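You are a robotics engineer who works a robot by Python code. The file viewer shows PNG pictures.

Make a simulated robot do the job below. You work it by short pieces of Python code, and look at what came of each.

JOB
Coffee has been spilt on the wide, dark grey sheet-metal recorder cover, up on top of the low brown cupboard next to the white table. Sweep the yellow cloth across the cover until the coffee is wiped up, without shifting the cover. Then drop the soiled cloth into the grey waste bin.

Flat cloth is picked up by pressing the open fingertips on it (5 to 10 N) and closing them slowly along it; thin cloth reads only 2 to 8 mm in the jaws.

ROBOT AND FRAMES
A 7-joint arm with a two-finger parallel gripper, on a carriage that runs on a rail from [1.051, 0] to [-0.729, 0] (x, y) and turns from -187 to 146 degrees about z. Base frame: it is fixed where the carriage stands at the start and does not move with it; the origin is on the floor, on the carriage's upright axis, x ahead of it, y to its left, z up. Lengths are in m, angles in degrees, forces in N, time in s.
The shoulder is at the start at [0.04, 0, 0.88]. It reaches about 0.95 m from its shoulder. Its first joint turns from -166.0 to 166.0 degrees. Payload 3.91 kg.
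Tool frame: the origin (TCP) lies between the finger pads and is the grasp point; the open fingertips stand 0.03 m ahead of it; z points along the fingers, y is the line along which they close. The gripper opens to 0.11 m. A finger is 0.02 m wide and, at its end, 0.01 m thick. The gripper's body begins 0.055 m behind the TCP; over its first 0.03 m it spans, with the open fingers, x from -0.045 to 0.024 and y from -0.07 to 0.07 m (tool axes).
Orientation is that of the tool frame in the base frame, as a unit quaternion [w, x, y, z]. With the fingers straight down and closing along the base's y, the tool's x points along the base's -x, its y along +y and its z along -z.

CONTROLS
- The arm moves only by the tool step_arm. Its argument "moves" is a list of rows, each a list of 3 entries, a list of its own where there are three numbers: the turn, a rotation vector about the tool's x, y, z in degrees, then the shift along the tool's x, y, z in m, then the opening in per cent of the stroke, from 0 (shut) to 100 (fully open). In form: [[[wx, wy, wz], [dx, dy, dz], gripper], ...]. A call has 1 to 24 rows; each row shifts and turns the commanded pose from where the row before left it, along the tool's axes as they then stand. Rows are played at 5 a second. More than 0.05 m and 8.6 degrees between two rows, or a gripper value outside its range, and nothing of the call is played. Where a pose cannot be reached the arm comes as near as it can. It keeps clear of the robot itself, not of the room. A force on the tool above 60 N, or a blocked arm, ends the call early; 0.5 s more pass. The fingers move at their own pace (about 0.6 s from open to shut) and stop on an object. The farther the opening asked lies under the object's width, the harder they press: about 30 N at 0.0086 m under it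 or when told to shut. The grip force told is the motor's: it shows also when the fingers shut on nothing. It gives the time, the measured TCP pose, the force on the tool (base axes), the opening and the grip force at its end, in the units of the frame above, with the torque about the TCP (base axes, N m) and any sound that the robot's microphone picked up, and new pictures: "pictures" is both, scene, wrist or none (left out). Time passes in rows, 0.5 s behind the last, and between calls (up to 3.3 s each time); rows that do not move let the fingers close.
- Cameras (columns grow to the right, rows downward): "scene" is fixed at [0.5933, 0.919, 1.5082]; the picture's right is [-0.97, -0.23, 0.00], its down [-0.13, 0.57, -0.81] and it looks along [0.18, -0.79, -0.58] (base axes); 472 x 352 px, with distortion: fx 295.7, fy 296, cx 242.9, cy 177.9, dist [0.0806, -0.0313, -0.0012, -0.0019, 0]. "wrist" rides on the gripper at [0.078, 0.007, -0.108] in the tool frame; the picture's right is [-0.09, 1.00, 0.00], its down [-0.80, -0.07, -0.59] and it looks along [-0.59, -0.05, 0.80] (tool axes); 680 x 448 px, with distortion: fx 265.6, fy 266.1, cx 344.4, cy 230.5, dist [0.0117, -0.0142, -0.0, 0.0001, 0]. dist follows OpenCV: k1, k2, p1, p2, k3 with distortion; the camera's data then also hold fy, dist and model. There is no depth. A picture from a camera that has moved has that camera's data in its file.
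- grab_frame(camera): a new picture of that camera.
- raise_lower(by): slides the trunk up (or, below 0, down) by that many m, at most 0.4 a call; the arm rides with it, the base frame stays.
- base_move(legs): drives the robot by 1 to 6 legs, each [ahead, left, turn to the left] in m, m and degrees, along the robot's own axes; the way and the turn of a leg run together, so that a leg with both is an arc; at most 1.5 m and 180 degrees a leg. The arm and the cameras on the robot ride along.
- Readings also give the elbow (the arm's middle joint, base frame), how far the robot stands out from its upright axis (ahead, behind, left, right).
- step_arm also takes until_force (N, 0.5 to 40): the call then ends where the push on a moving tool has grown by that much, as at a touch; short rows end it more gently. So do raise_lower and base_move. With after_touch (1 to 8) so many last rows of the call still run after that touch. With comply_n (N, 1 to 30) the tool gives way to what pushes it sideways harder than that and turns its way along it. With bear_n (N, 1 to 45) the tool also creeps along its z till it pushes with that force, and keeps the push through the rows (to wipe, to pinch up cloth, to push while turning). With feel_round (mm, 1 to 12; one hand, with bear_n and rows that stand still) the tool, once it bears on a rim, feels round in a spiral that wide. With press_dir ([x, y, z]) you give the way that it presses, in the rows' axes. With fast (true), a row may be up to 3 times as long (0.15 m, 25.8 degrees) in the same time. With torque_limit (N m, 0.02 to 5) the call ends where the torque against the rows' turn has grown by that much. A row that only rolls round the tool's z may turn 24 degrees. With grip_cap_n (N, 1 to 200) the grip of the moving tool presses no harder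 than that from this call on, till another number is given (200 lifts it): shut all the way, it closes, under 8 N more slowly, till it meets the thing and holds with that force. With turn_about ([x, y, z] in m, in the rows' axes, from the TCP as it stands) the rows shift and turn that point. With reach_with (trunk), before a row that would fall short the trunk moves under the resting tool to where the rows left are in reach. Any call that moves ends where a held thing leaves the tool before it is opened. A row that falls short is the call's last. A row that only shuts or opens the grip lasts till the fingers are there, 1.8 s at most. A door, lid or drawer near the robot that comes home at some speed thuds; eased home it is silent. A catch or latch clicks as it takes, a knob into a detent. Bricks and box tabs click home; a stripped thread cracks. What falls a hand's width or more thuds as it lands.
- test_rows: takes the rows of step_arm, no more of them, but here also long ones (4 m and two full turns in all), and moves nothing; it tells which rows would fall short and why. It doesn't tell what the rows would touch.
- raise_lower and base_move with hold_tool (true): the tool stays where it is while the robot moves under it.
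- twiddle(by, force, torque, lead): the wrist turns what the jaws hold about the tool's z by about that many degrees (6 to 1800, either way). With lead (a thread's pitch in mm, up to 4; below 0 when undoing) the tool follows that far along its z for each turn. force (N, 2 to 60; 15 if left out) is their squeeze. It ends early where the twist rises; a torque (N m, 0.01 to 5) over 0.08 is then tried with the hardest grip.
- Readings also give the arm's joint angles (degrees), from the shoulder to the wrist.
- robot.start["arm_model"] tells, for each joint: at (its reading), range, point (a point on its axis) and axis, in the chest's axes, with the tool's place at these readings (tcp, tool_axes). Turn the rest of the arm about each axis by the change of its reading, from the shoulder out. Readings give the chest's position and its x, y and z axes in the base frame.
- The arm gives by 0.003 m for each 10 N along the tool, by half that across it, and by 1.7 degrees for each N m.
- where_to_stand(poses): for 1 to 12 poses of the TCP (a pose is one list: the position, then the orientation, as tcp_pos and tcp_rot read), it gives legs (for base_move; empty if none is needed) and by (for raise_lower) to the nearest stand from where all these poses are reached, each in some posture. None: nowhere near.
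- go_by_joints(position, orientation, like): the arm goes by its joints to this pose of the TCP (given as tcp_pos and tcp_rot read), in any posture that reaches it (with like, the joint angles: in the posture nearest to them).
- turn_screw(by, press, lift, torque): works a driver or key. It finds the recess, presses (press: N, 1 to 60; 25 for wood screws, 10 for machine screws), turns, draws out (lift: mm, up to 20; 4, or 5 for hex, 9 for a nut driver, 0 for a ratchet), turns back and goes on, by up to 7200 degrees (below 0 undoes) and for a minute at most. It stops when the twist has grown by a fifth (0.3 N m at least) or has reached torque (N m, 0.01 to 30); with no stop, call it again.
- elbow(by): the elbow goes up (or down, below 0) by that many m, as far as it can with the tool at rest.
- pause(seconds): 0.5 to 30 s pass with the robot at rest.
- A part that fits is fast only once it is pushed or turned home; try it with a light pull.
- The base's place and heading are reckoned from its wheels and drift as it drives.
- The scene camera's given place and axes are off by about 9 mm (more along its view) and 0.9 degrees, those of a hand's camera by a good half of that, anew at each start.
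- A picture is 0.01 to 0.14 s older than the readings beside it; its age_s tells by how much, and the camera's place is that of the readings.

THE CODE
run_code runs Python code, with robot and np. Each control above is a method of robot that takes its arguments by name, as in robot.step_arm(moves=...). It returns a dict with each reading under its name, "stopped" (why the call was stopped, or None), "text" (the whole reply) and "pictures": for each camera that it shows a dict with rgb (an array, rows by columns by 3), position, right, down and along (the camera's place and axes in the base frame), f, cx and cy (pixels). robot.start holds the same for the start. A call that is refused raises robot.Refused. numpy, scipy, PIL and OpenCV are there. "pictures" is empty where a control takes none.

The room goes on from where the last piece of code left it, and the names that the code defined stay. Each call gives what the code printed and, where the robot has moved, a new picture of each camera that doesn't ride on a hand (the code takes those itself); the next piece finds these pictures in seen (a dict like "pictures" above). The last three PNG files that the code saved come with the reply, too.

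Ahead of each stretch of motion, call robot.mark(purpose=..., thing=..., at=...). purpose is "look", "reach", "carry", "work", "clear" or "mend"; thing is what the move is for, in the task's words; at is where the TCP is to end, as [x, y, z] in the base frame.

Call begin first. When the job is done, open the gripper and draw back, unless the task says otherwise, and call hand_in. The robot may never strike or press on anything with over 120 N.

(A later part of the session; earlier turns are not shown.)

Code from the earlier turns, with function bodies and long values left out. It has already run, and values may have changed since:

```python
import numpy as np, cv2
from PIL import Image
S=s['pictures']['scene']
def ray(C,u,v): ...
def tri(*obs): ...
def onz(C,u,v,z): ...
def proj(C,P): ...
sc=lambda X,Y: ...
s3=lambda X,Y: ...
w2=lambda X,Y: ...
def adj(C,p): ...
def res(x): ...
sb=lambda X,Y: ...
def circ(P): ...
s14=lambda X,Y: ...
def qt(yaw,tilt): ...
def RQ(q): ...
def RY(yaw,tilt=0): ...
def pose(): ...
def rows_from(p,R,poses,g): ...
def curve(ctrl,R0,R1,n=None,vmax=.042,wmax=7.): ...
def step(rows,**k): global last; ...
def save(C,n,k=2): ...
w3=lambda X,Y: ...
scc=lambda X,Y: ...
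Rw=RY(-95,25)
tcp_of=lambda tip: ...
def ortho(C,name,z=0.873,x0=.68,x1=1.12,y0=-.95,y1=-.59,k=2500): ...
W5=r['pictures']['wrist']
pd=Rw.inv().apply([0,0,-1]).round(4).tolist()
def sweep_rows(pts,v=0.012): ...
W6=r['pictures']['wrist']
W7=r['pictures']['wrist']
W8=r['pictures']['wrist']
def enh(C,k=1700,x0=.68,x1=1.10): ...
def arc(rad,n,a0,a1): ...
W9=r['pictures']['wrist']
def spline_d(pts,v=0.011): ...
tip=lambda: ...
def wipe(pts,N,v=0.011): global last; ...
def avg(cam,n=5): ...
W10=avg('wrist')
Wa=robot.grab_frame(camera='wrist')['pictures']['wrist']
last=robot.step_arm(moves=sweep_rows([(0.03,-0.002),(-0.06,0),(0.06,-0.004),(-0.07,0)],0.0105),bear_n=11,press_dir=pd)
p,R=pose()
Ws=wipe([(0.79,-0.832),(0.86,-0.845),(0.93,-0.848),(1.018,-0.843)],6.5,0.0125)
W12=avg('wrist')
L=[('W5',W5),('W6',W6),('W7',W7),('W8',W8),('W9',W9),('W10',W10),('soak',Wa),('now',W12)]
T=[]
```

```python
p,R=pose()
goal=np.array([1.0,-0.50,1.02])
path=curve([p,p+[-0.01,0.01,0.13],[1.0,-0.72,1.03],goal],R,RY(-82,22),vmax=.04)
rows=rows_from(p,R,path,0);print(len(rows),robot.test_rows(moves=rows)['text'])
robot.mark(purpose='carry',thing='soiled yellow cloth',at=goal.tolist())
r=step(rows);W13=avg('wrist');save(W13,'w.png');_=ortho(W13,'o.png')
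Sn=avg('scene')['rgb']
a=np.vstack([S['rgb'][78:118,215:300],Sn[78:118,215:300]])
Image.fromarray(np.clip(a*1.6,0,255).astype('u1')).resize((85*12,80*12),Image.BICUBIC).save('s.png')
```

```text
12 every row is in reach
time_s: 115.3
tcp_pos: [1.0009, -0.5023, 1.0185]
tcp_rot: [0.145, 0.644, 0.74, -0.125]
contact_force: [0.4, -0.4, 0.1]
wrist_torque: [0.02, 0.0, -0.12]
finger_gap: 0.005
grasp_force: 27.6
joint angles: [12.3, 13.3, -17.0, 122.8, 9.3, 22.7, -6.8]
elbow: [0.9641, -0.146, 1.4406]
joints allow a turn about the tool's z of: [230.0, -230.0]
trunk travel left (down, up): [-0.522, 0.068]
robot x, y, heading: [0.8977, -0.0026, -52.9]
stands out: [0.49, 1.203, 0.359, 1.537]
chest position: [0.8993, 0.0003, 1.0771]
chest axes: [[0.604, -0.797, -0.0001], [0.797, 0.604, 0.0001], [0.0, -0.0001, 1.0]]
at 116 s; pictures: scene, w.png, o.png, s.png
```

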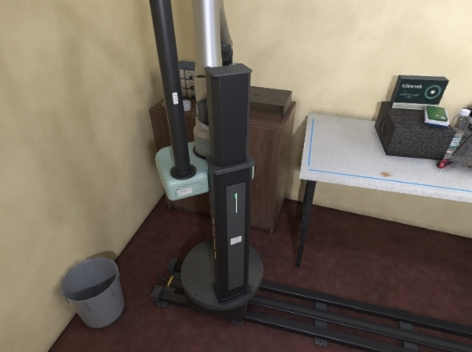

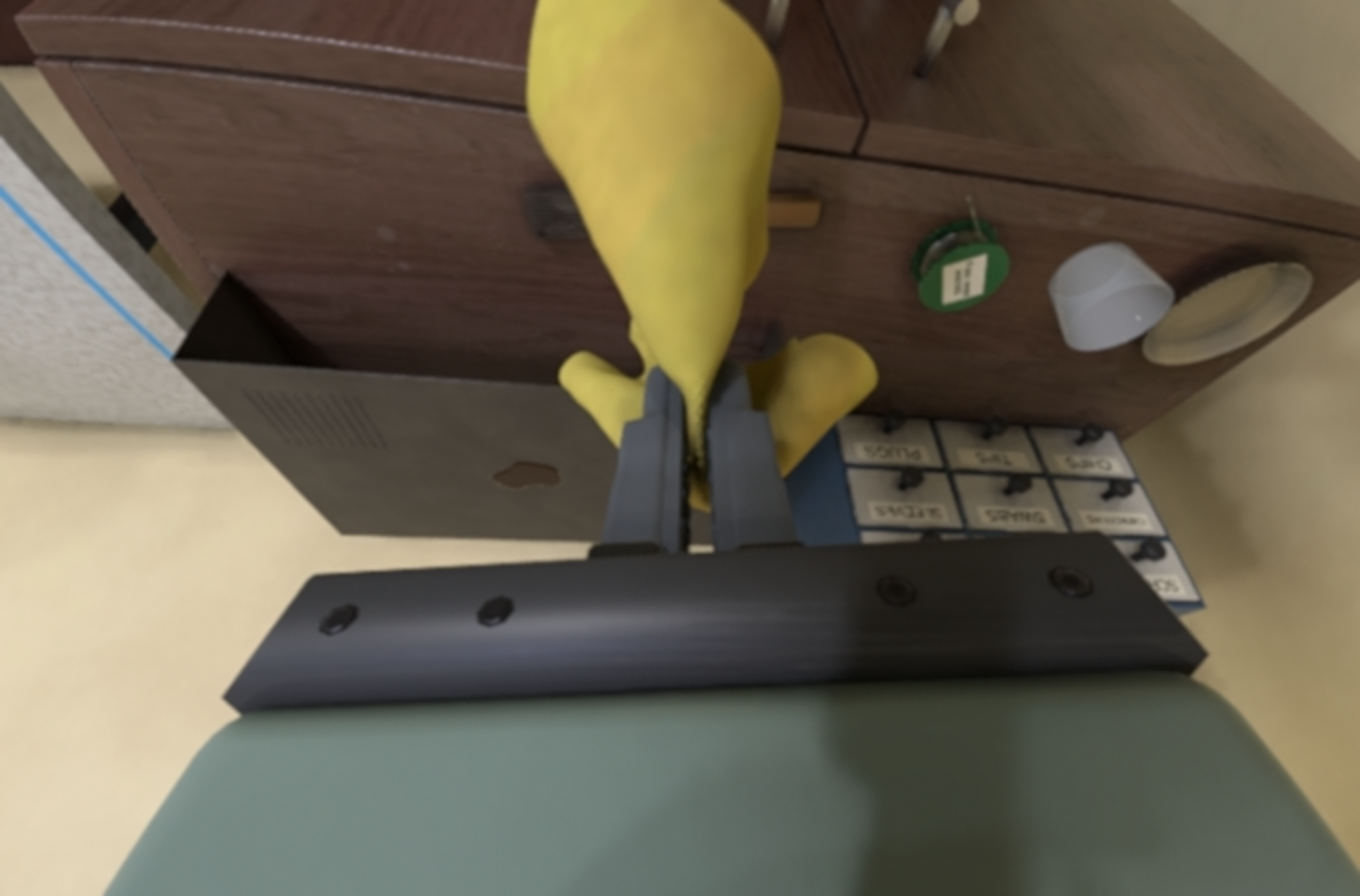

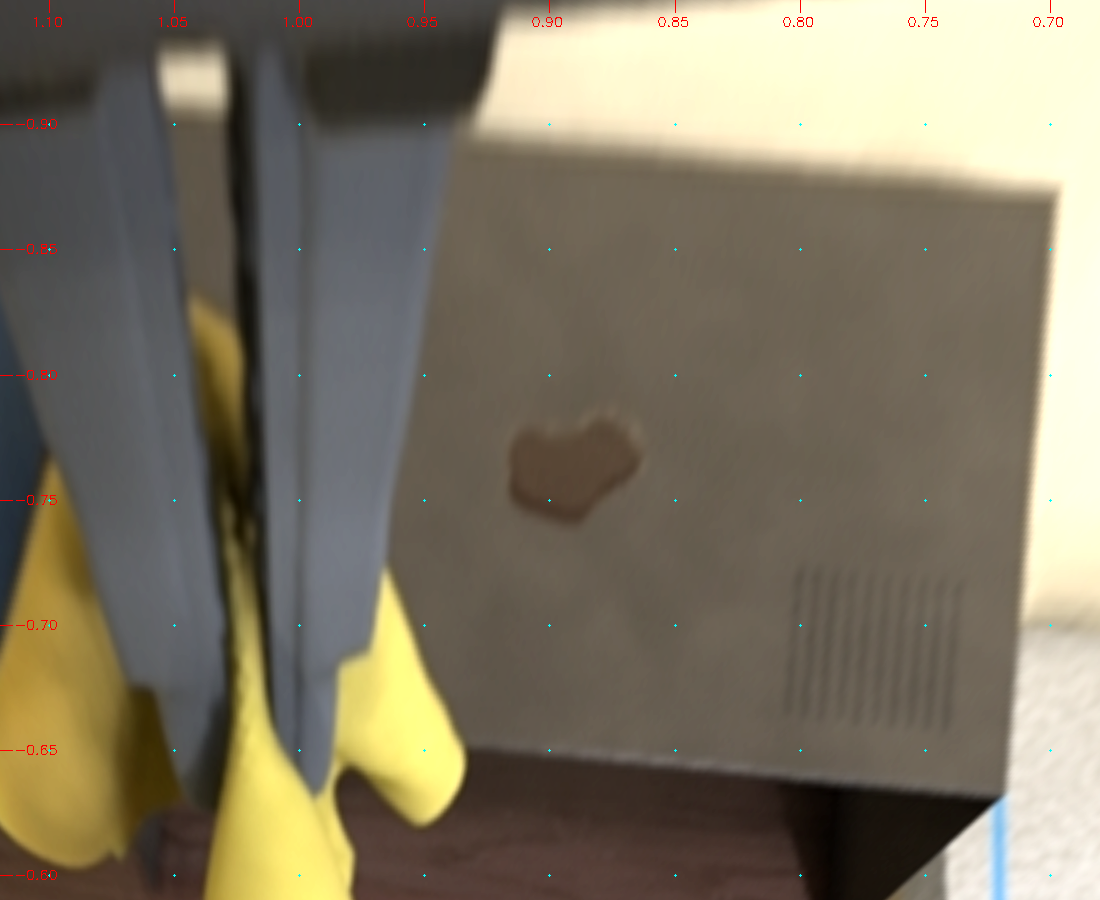

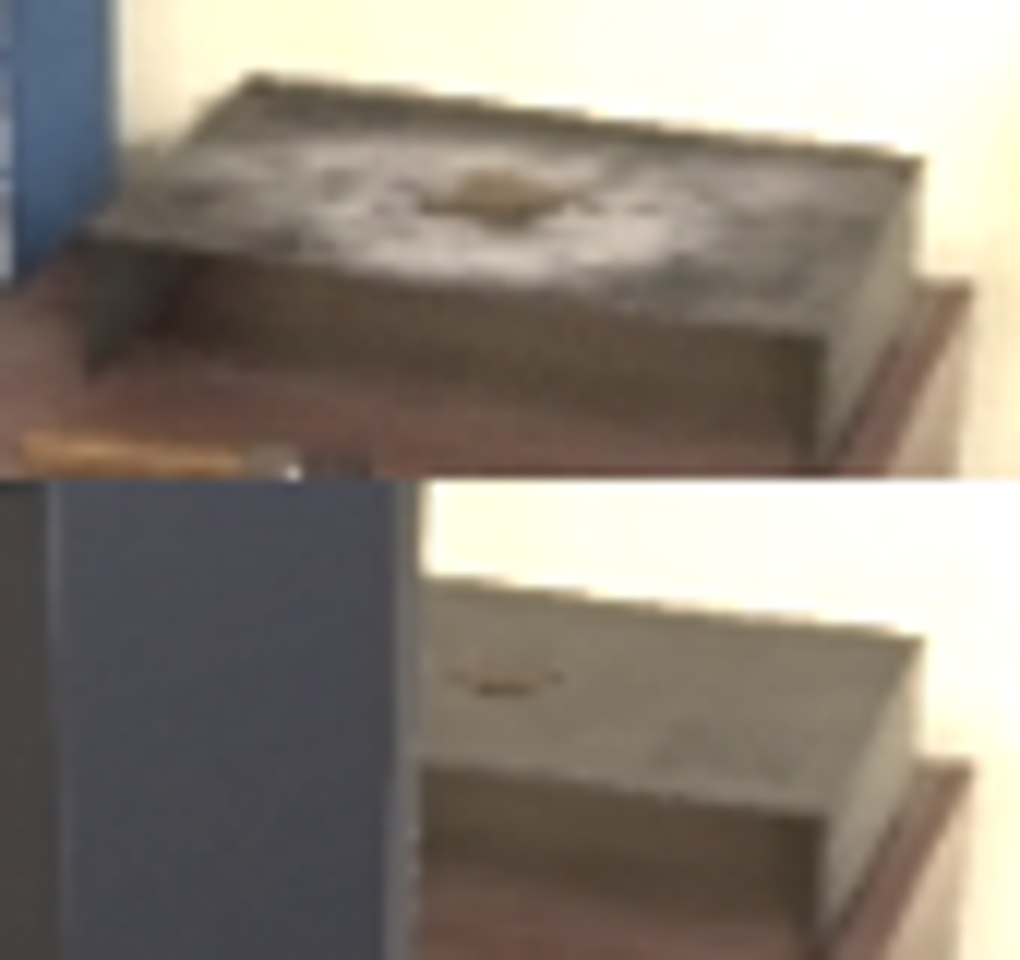

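```python
robot.mark(purpose='carry',thing='soiled yellow cloth',at=[1.38,0.175,0.72])
last=robot.base_move(legs=[[0,0,98]]);print(last['text'])
if not last['stopped']:
    last=robot.raise_lower(by=-0.3);print(last['text'])
W14=avg('wrist',2);save(W14,'w.png');S14=avg('scene',3);save(S14,'s.png',3)
```

```text
time_s: 120.6
tcp_pos: [1.3809, 0.1733, 1.018]
tcp_rot: [0.186, -0.142, 0.972, 0.031]
contact_force: [0.1, 0.3, -0.5]
wrist_torque: [-0.03, 0.03, -0.11]
finger_gap: 0.005
grasp_force: 28.1
joint angles: [13.1, 13.4, -16.5, 122.6, 10.2, 23.1, -8.0]
elbow: [1.0384, 0.0854, 1.438]
trunk travel left (down, up): [-0.522, 0.068]
robot x, y, heading: [0.8982, 0.0023, 45.5]
stands out: [0.49, 1.369, 1.396, 0.341]
chest position: [0.8997, 0.0002, 1.0776]
chest axes: [[0.6991, 0.7151, 0.0], [-0.7151, 0.6991, -0.0001], [-0.0001, 0.0, 1.0]]
time_s: 125.2
tcp_pos: [1.3807, 0.1734, 0.7197]
tcp_rot: [0.186, -0.142, 0.972, 0.031]
contact_force: [0.3, -0.5, -0.5]
wrist_torque: [-0.02, 0.02, -0.09]
finger_gap: 0.005
grasp_force: 26.9
joint angles: [13.1, 13.5, -16.5, 122.7, 10.4, 22.9, -8.3]
elbow: [1.0387, 0.0857, 1.1402]
trunk travel left (down, up): [-0.222, 0.368]
robot x, y, heading: [0.8982, 0.0023, 45.5]
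stands out: [0.49, 1.37, 1.395, 0.341]
chest position: [0.8988, -0.0002, 0.7787]
chest axes: [[0.6996, 0.7145, 0.0], [-0.7145, 0.6996, 0.0], [0.0, 0.0, 1.0]]
at 125 s; pictures: scene, w.png, s.png
```

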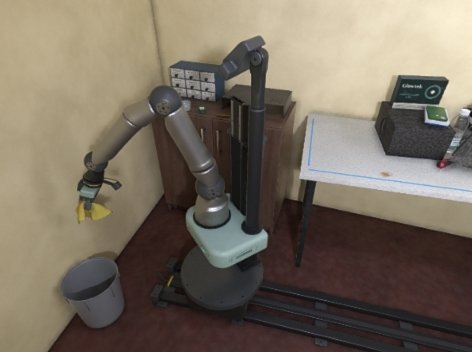

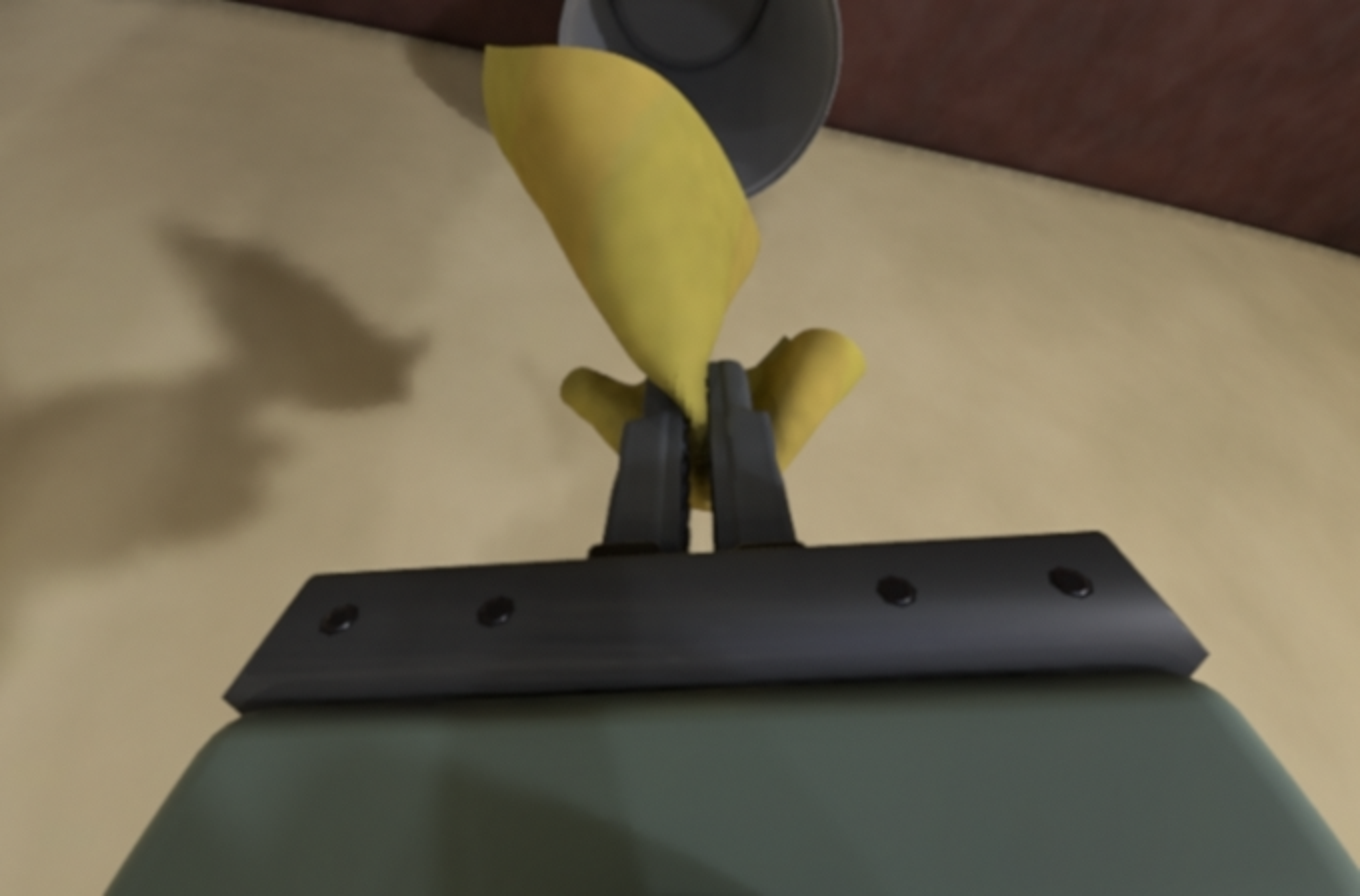

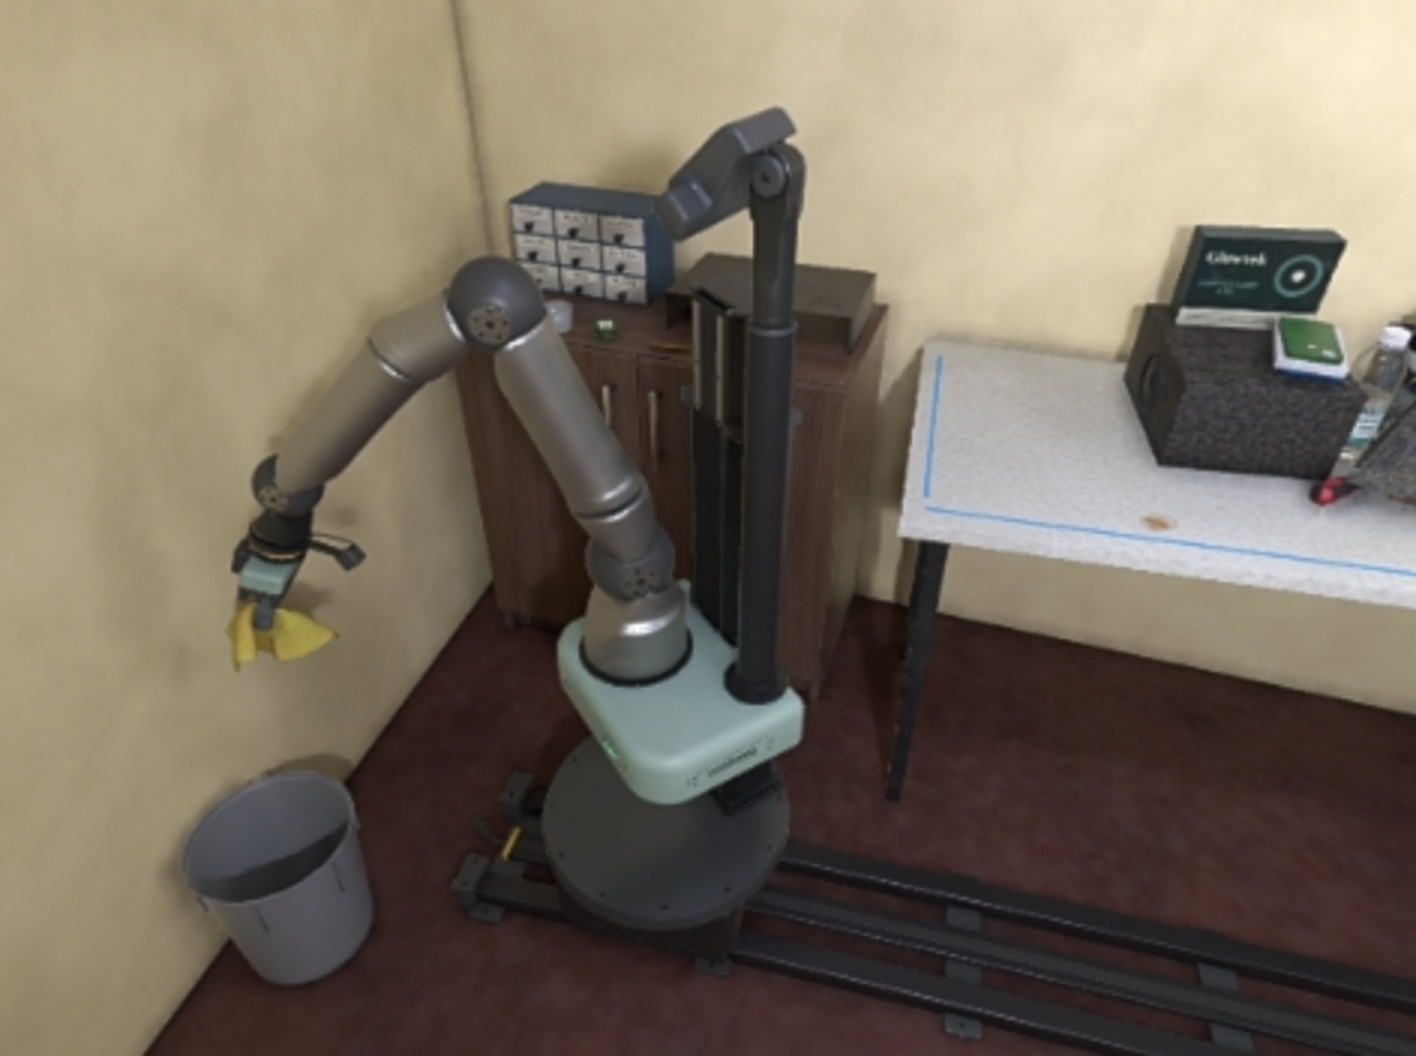

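```python
rimw=[(559,35),(566,3),(838,5),(842,50),(828,120),(790,168),(752,196)]
for z in(.25,.27,.29):print(z,circ(np.array([onz(W14,u/2,v/2,z) for u,v in rimw])))
c,rad,_=circ(np.array([onz(W14,u/2,v/2,.27) for u,v in rimw]))
print('wall',onz(W14,830/2,127/2,0),onz(W14,1350/2,252/2,0))
assert np.linalg.norm(c-[1.49,.213])<0.025
c=(c+[1.49,.213])/2
p,R=pose();goal=np.array([c[0]-0.002,c[1],0.325])
path=curve([p,[goal[0]-0.01,goal[1],0.62],[goal[0],goal[1],0.5],goal],R,RY(18,4),vmax=.035)
rows=rows_from(p,R,path,0);t=robot.test_rows(moves=rows)['text'];print(len(rows),t)
if 'every row' in t:
    robot.mark(purpose='carry',thing='soiled yellow cloth',at=goal.round(3).tolist())
    r=step(rows,pictures='both');save(r['pictures']['wrist'],'w.png');save(r['pictures']['scene'],'s.png',3)
```

```text
0.25 (array([1.486, 0.228]), np.float64(0.124), np.float64(0.0014))
0.27 (array([1.478, 0.225]), np.float64(0.12), np.float64(0.0013))
0.29 (array([1.47 , 0.222]), np.float64(0.115), np.float64(0.0012))
wall [1.6056 0.4568 0.    ] [1.6101 1.5162 0.    ]
15 every row is in reach
time_s: 129.4
tcp_pos: [1.4829, 0.2187, 0.3228]
tcp_rot: [0.036, -0.155, 0.987, 0.007]
contact_force: [-0.4, -0.8, -0.2]
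wrist_torque: [0.0, -0.02, -0.09]
finger_gap: 0.005
grasp_force: 27.1
joint angles: [22.2, 76.3, -6.8, 77.6, 16.7, 22.9, -10.9]
elbow: [1.2739, 0.1746, 0.8285]
joints allow a turn about the tool's z of: [210.0, -210.0]
trunk travel left (down, up): [-0.222, 0.368]
robot x, y, heading: [0.8982, 0.0023, 45.5]
stands out: [0.611, 1.37, 1.395, 0.341]
chest position: [0.8988, -0.0002, 0.7787]
chest axes: [[0.6996, 0.7145, 0.0], [-0.7145, 0.6996, 0.0], [0.0, 0.0, 1.0]]
at 130 s; pictures: scene, w.png, s.png
```

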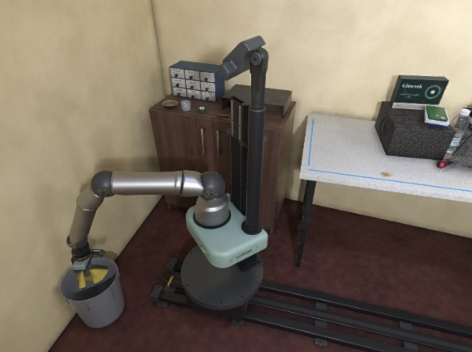

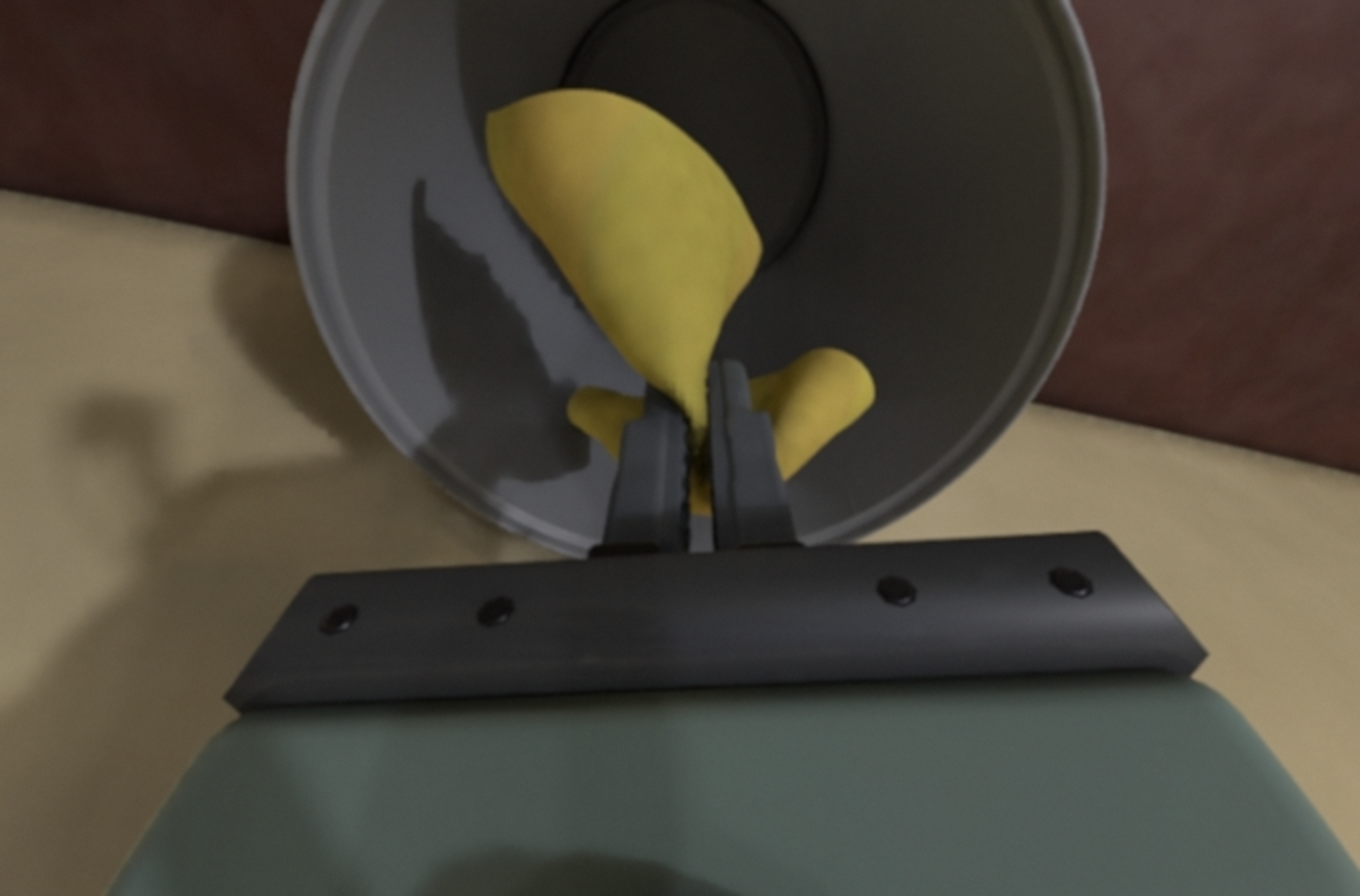

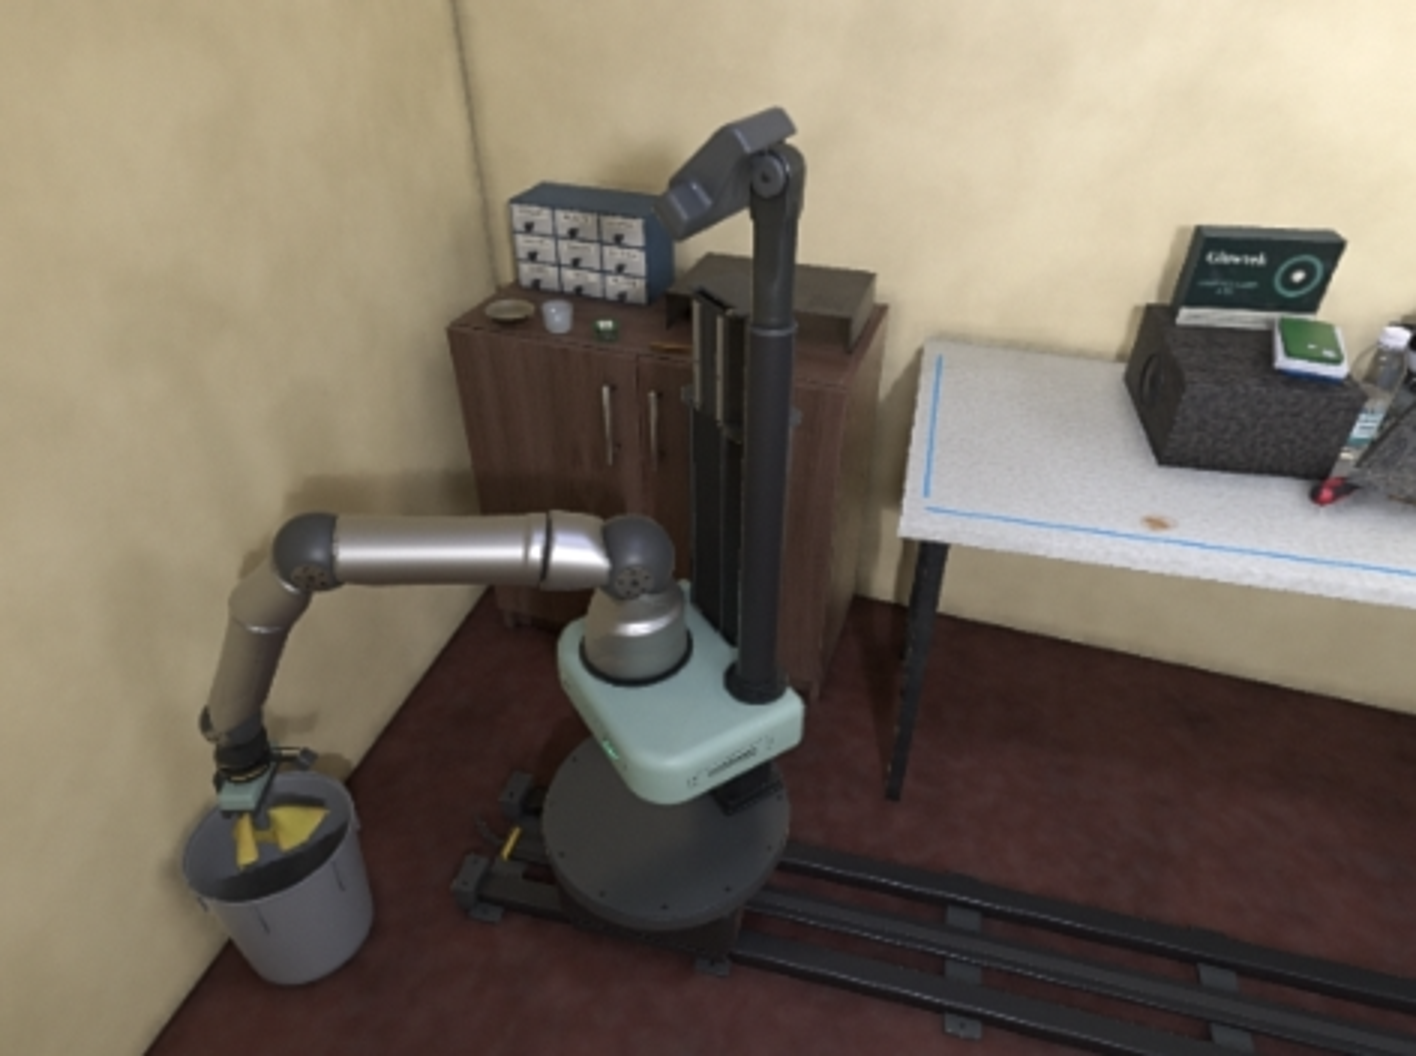

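```python
robot.mark(purpose='clear',thing='soiled yellow cloth',at=pose()[0].round(3).tolist())
r=step([[[0,0,0],[0,0,0],100]],pictures='wrist');save(r['pictures']['wrist'],'w.png')
```

```text
time_s: 130.9
tcp_pos: [1.483, 0.2187, 0.3229]
tcp_rot: [0.036, -0.154, 0.987, 0.005]
contact_force: [-0.5, -0.3, -0.7]
mean force: [-0.03, 0.03, -0.18]
wrist_torque: [-0.04, 0.0, -0.03]
finger_gap: 0.1098
grasp_force: 0.1
joint angles: [22.1, 76.3, -6.8, 77.6, 16.7, 22.9, -10.8]
elbow: [1.2739, 0.1746, 0.8285]
joints allow a turn about the tool's z of: [210.0, -210.0]
trunk travel left (down, up): [-0.222, 0.368]
robot x, y, heading: [0.8982, 0.0023, 45.5]
stands out: [0.611, 1.37, 1.395, 0.341]
chest position: [0.8988, -0.0002, 0.7787]
chest axes: [[0.6996, 0.7145, 0.0], [-0.7145, 0.6996, 0.0], [0.0, 0.0, 1.0]]
at 131 s; pictures: scene, w.png
```

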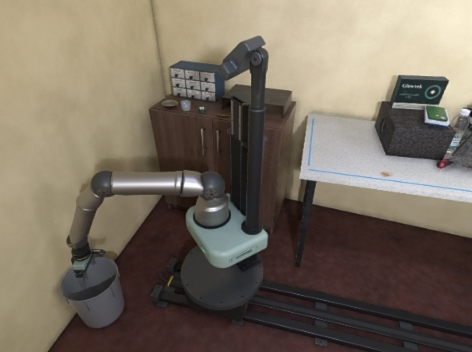

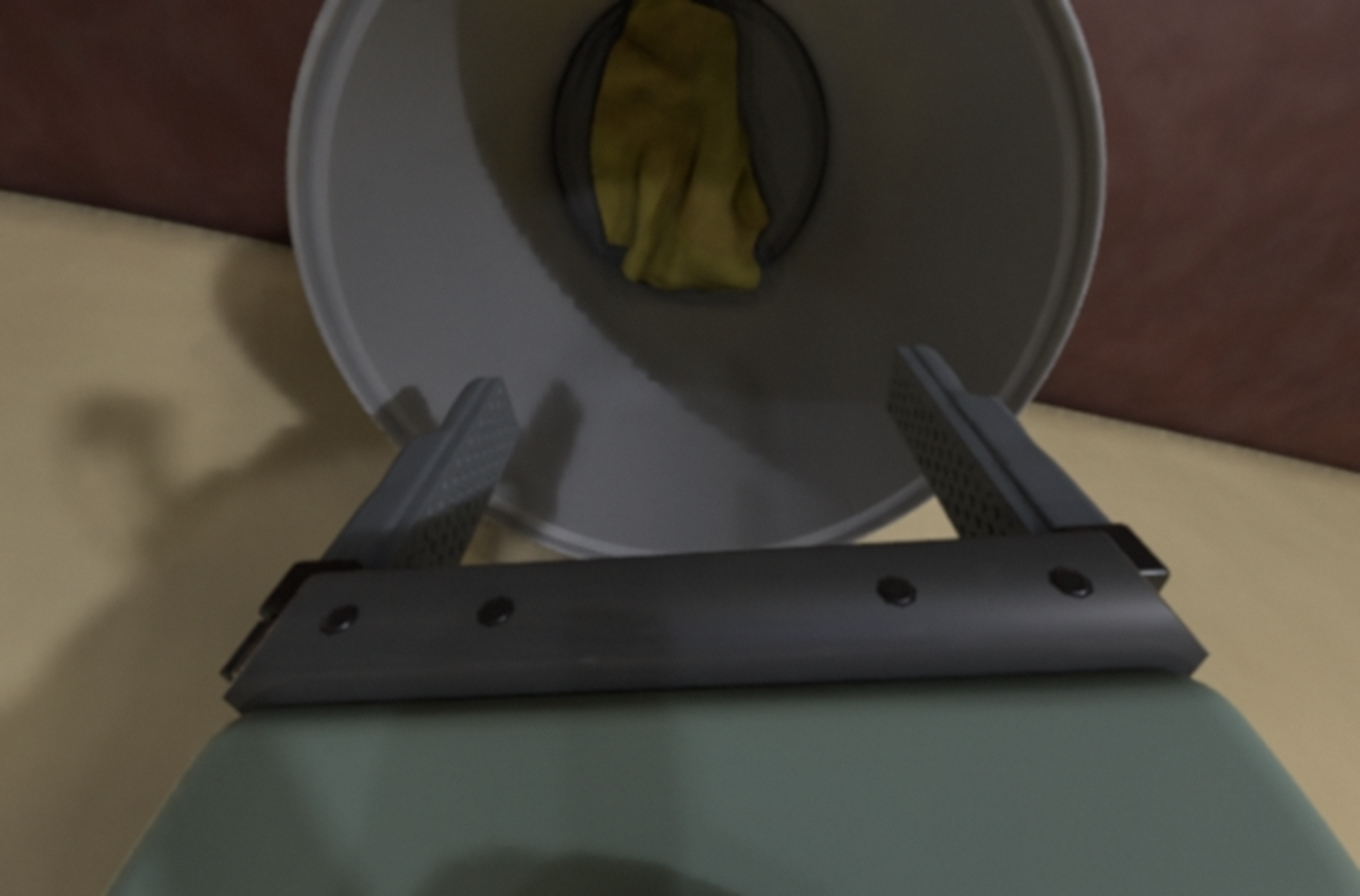

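```python
p,R=pose();goal=np.array([1.41,0.19,0.55])
robot.mark(purpose='clear',thing='grey waste bin',at=goal.tolist())
r=step(rows_from(p,R,curve([p,p+[0,0,0.12],goal],R,R),100),pictures='both');save(r['pictures']['wrist'],'w.png');save(r['pictures']['scene'],'s.png',3)
```

```text
time_s: 133.0
tcp_pos: [1.4109, 0.1899, 0.5519]
tcp_rot: [0.036, -0.154, 0.987, 0.005]
contact_force: [0.5, -0.5, 0.5]
wrist_torque: [0.03, 0.03, 0.0]
finger_gap: 0.1098
grasp_force: 0.0
joint angles: [19.5, 40.7, -9.7, 108.5, 13.8, 27.7, -10.8]
elbow: [1.1751, 0.1438, 1.0434]
joints allow a turn about the tool's z of: [220.0, -220.0]
trunk travel left (down, up): [-0.222, 0.368]
robot x, y, heading: [0.8982, 0.0023, 45.5]
stands out: [0.539, 1.37, 1.395, 0.341]
chest position: [0.8987, -0.0002, 0.7787]
chest axes: [[0.6996, 0.7145, 0.0], [-0.7145, 0.6996, 0.0], [-0.0001, 0.0, 1.0]]
at 133 s; pictures: scene, w.png, s.png
```

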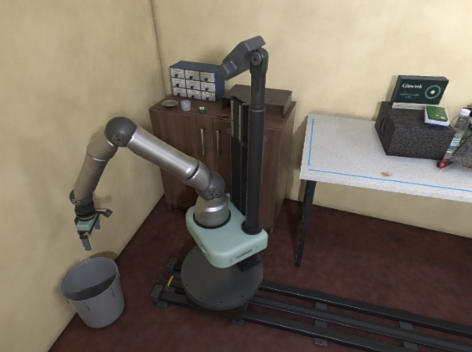

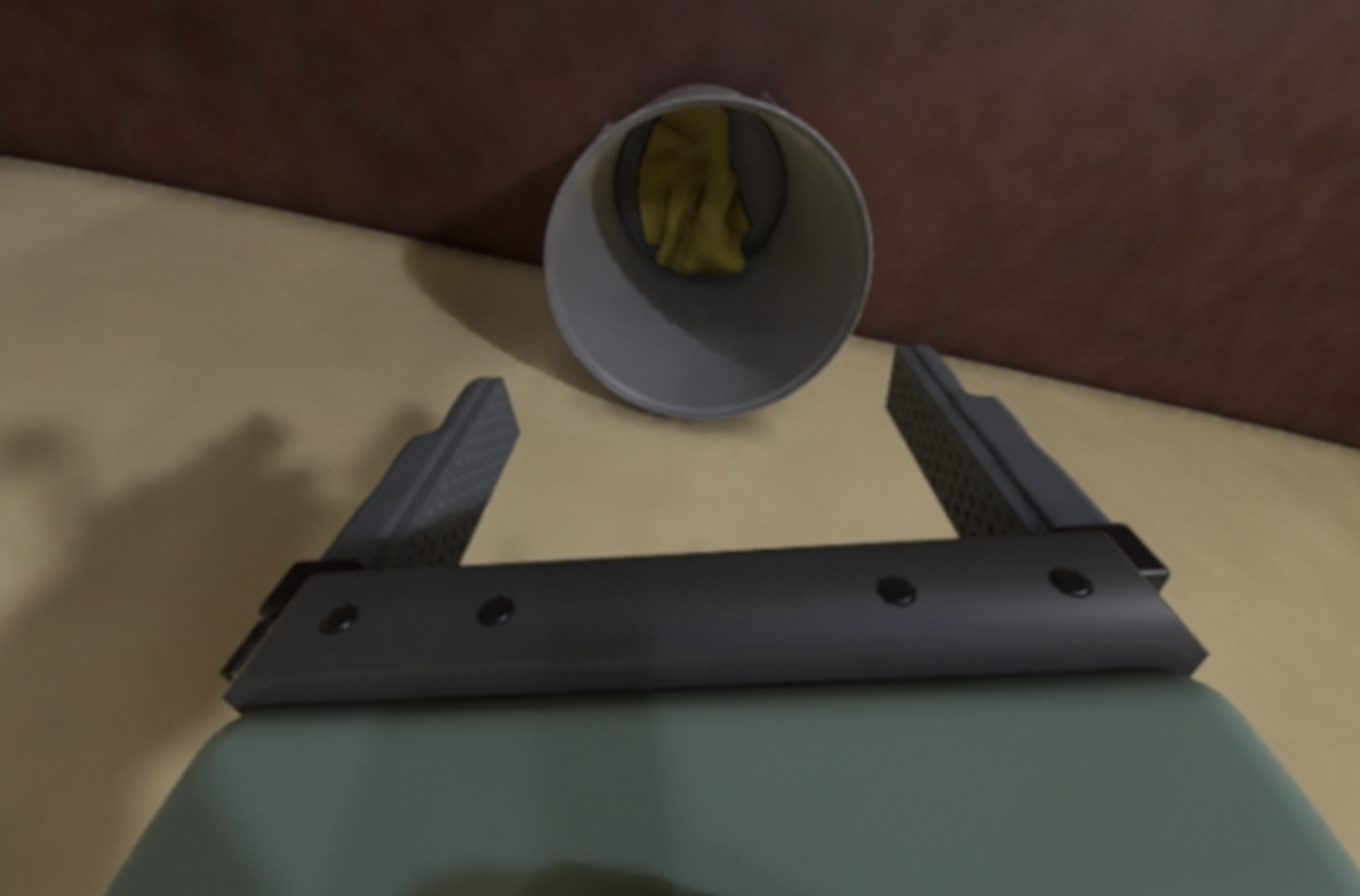

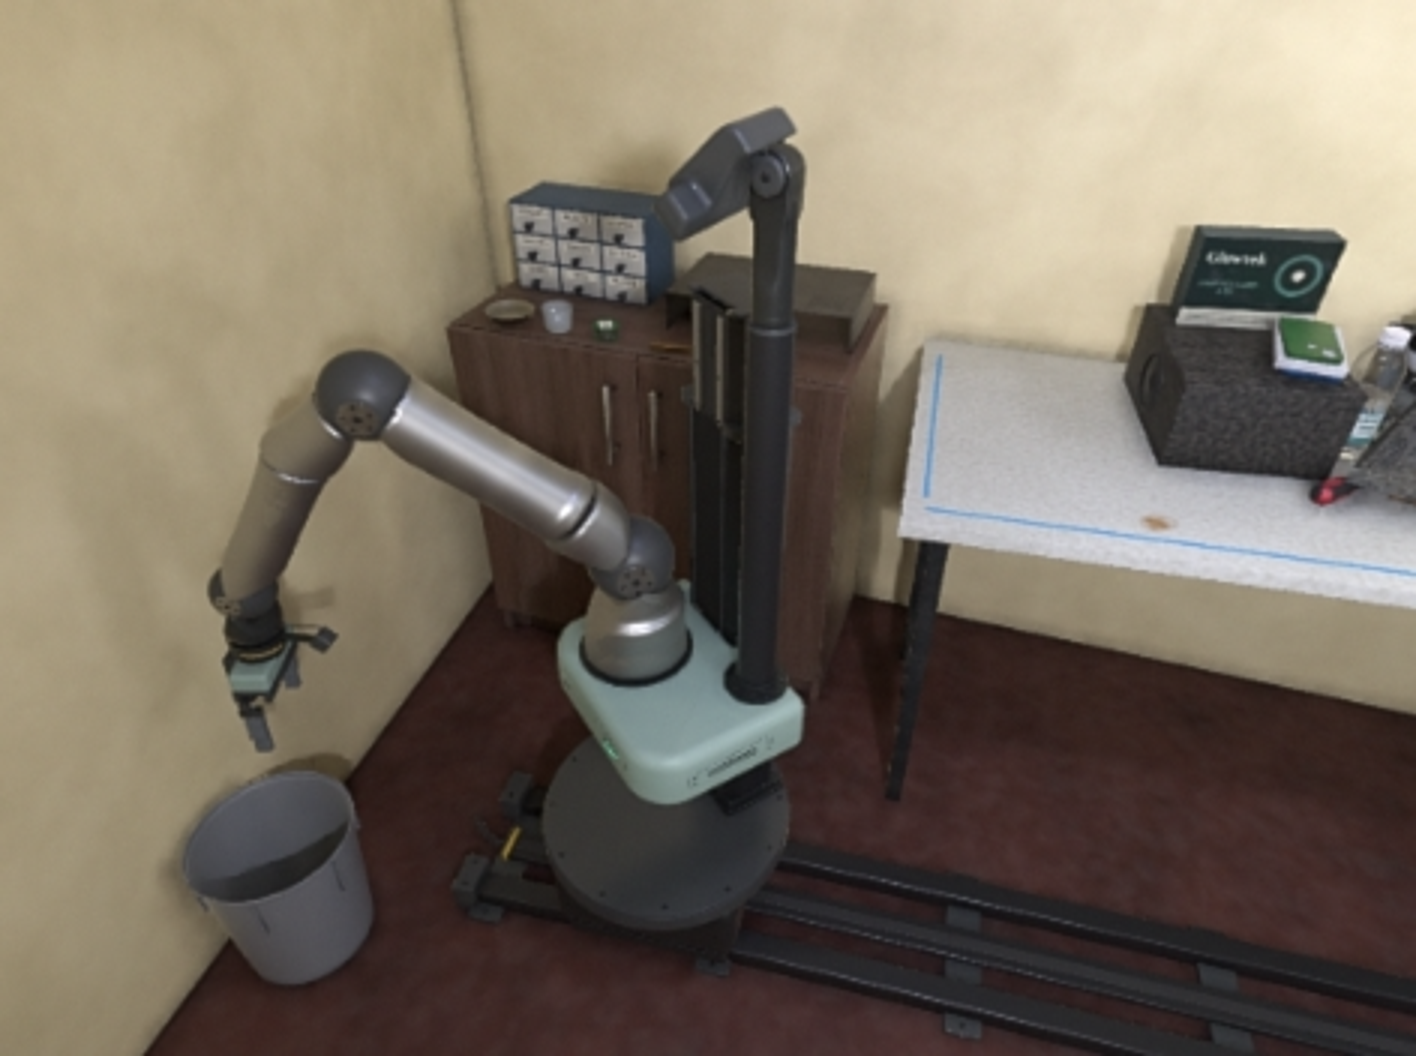

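Request:
hand_in()

```text
Handed in.
```

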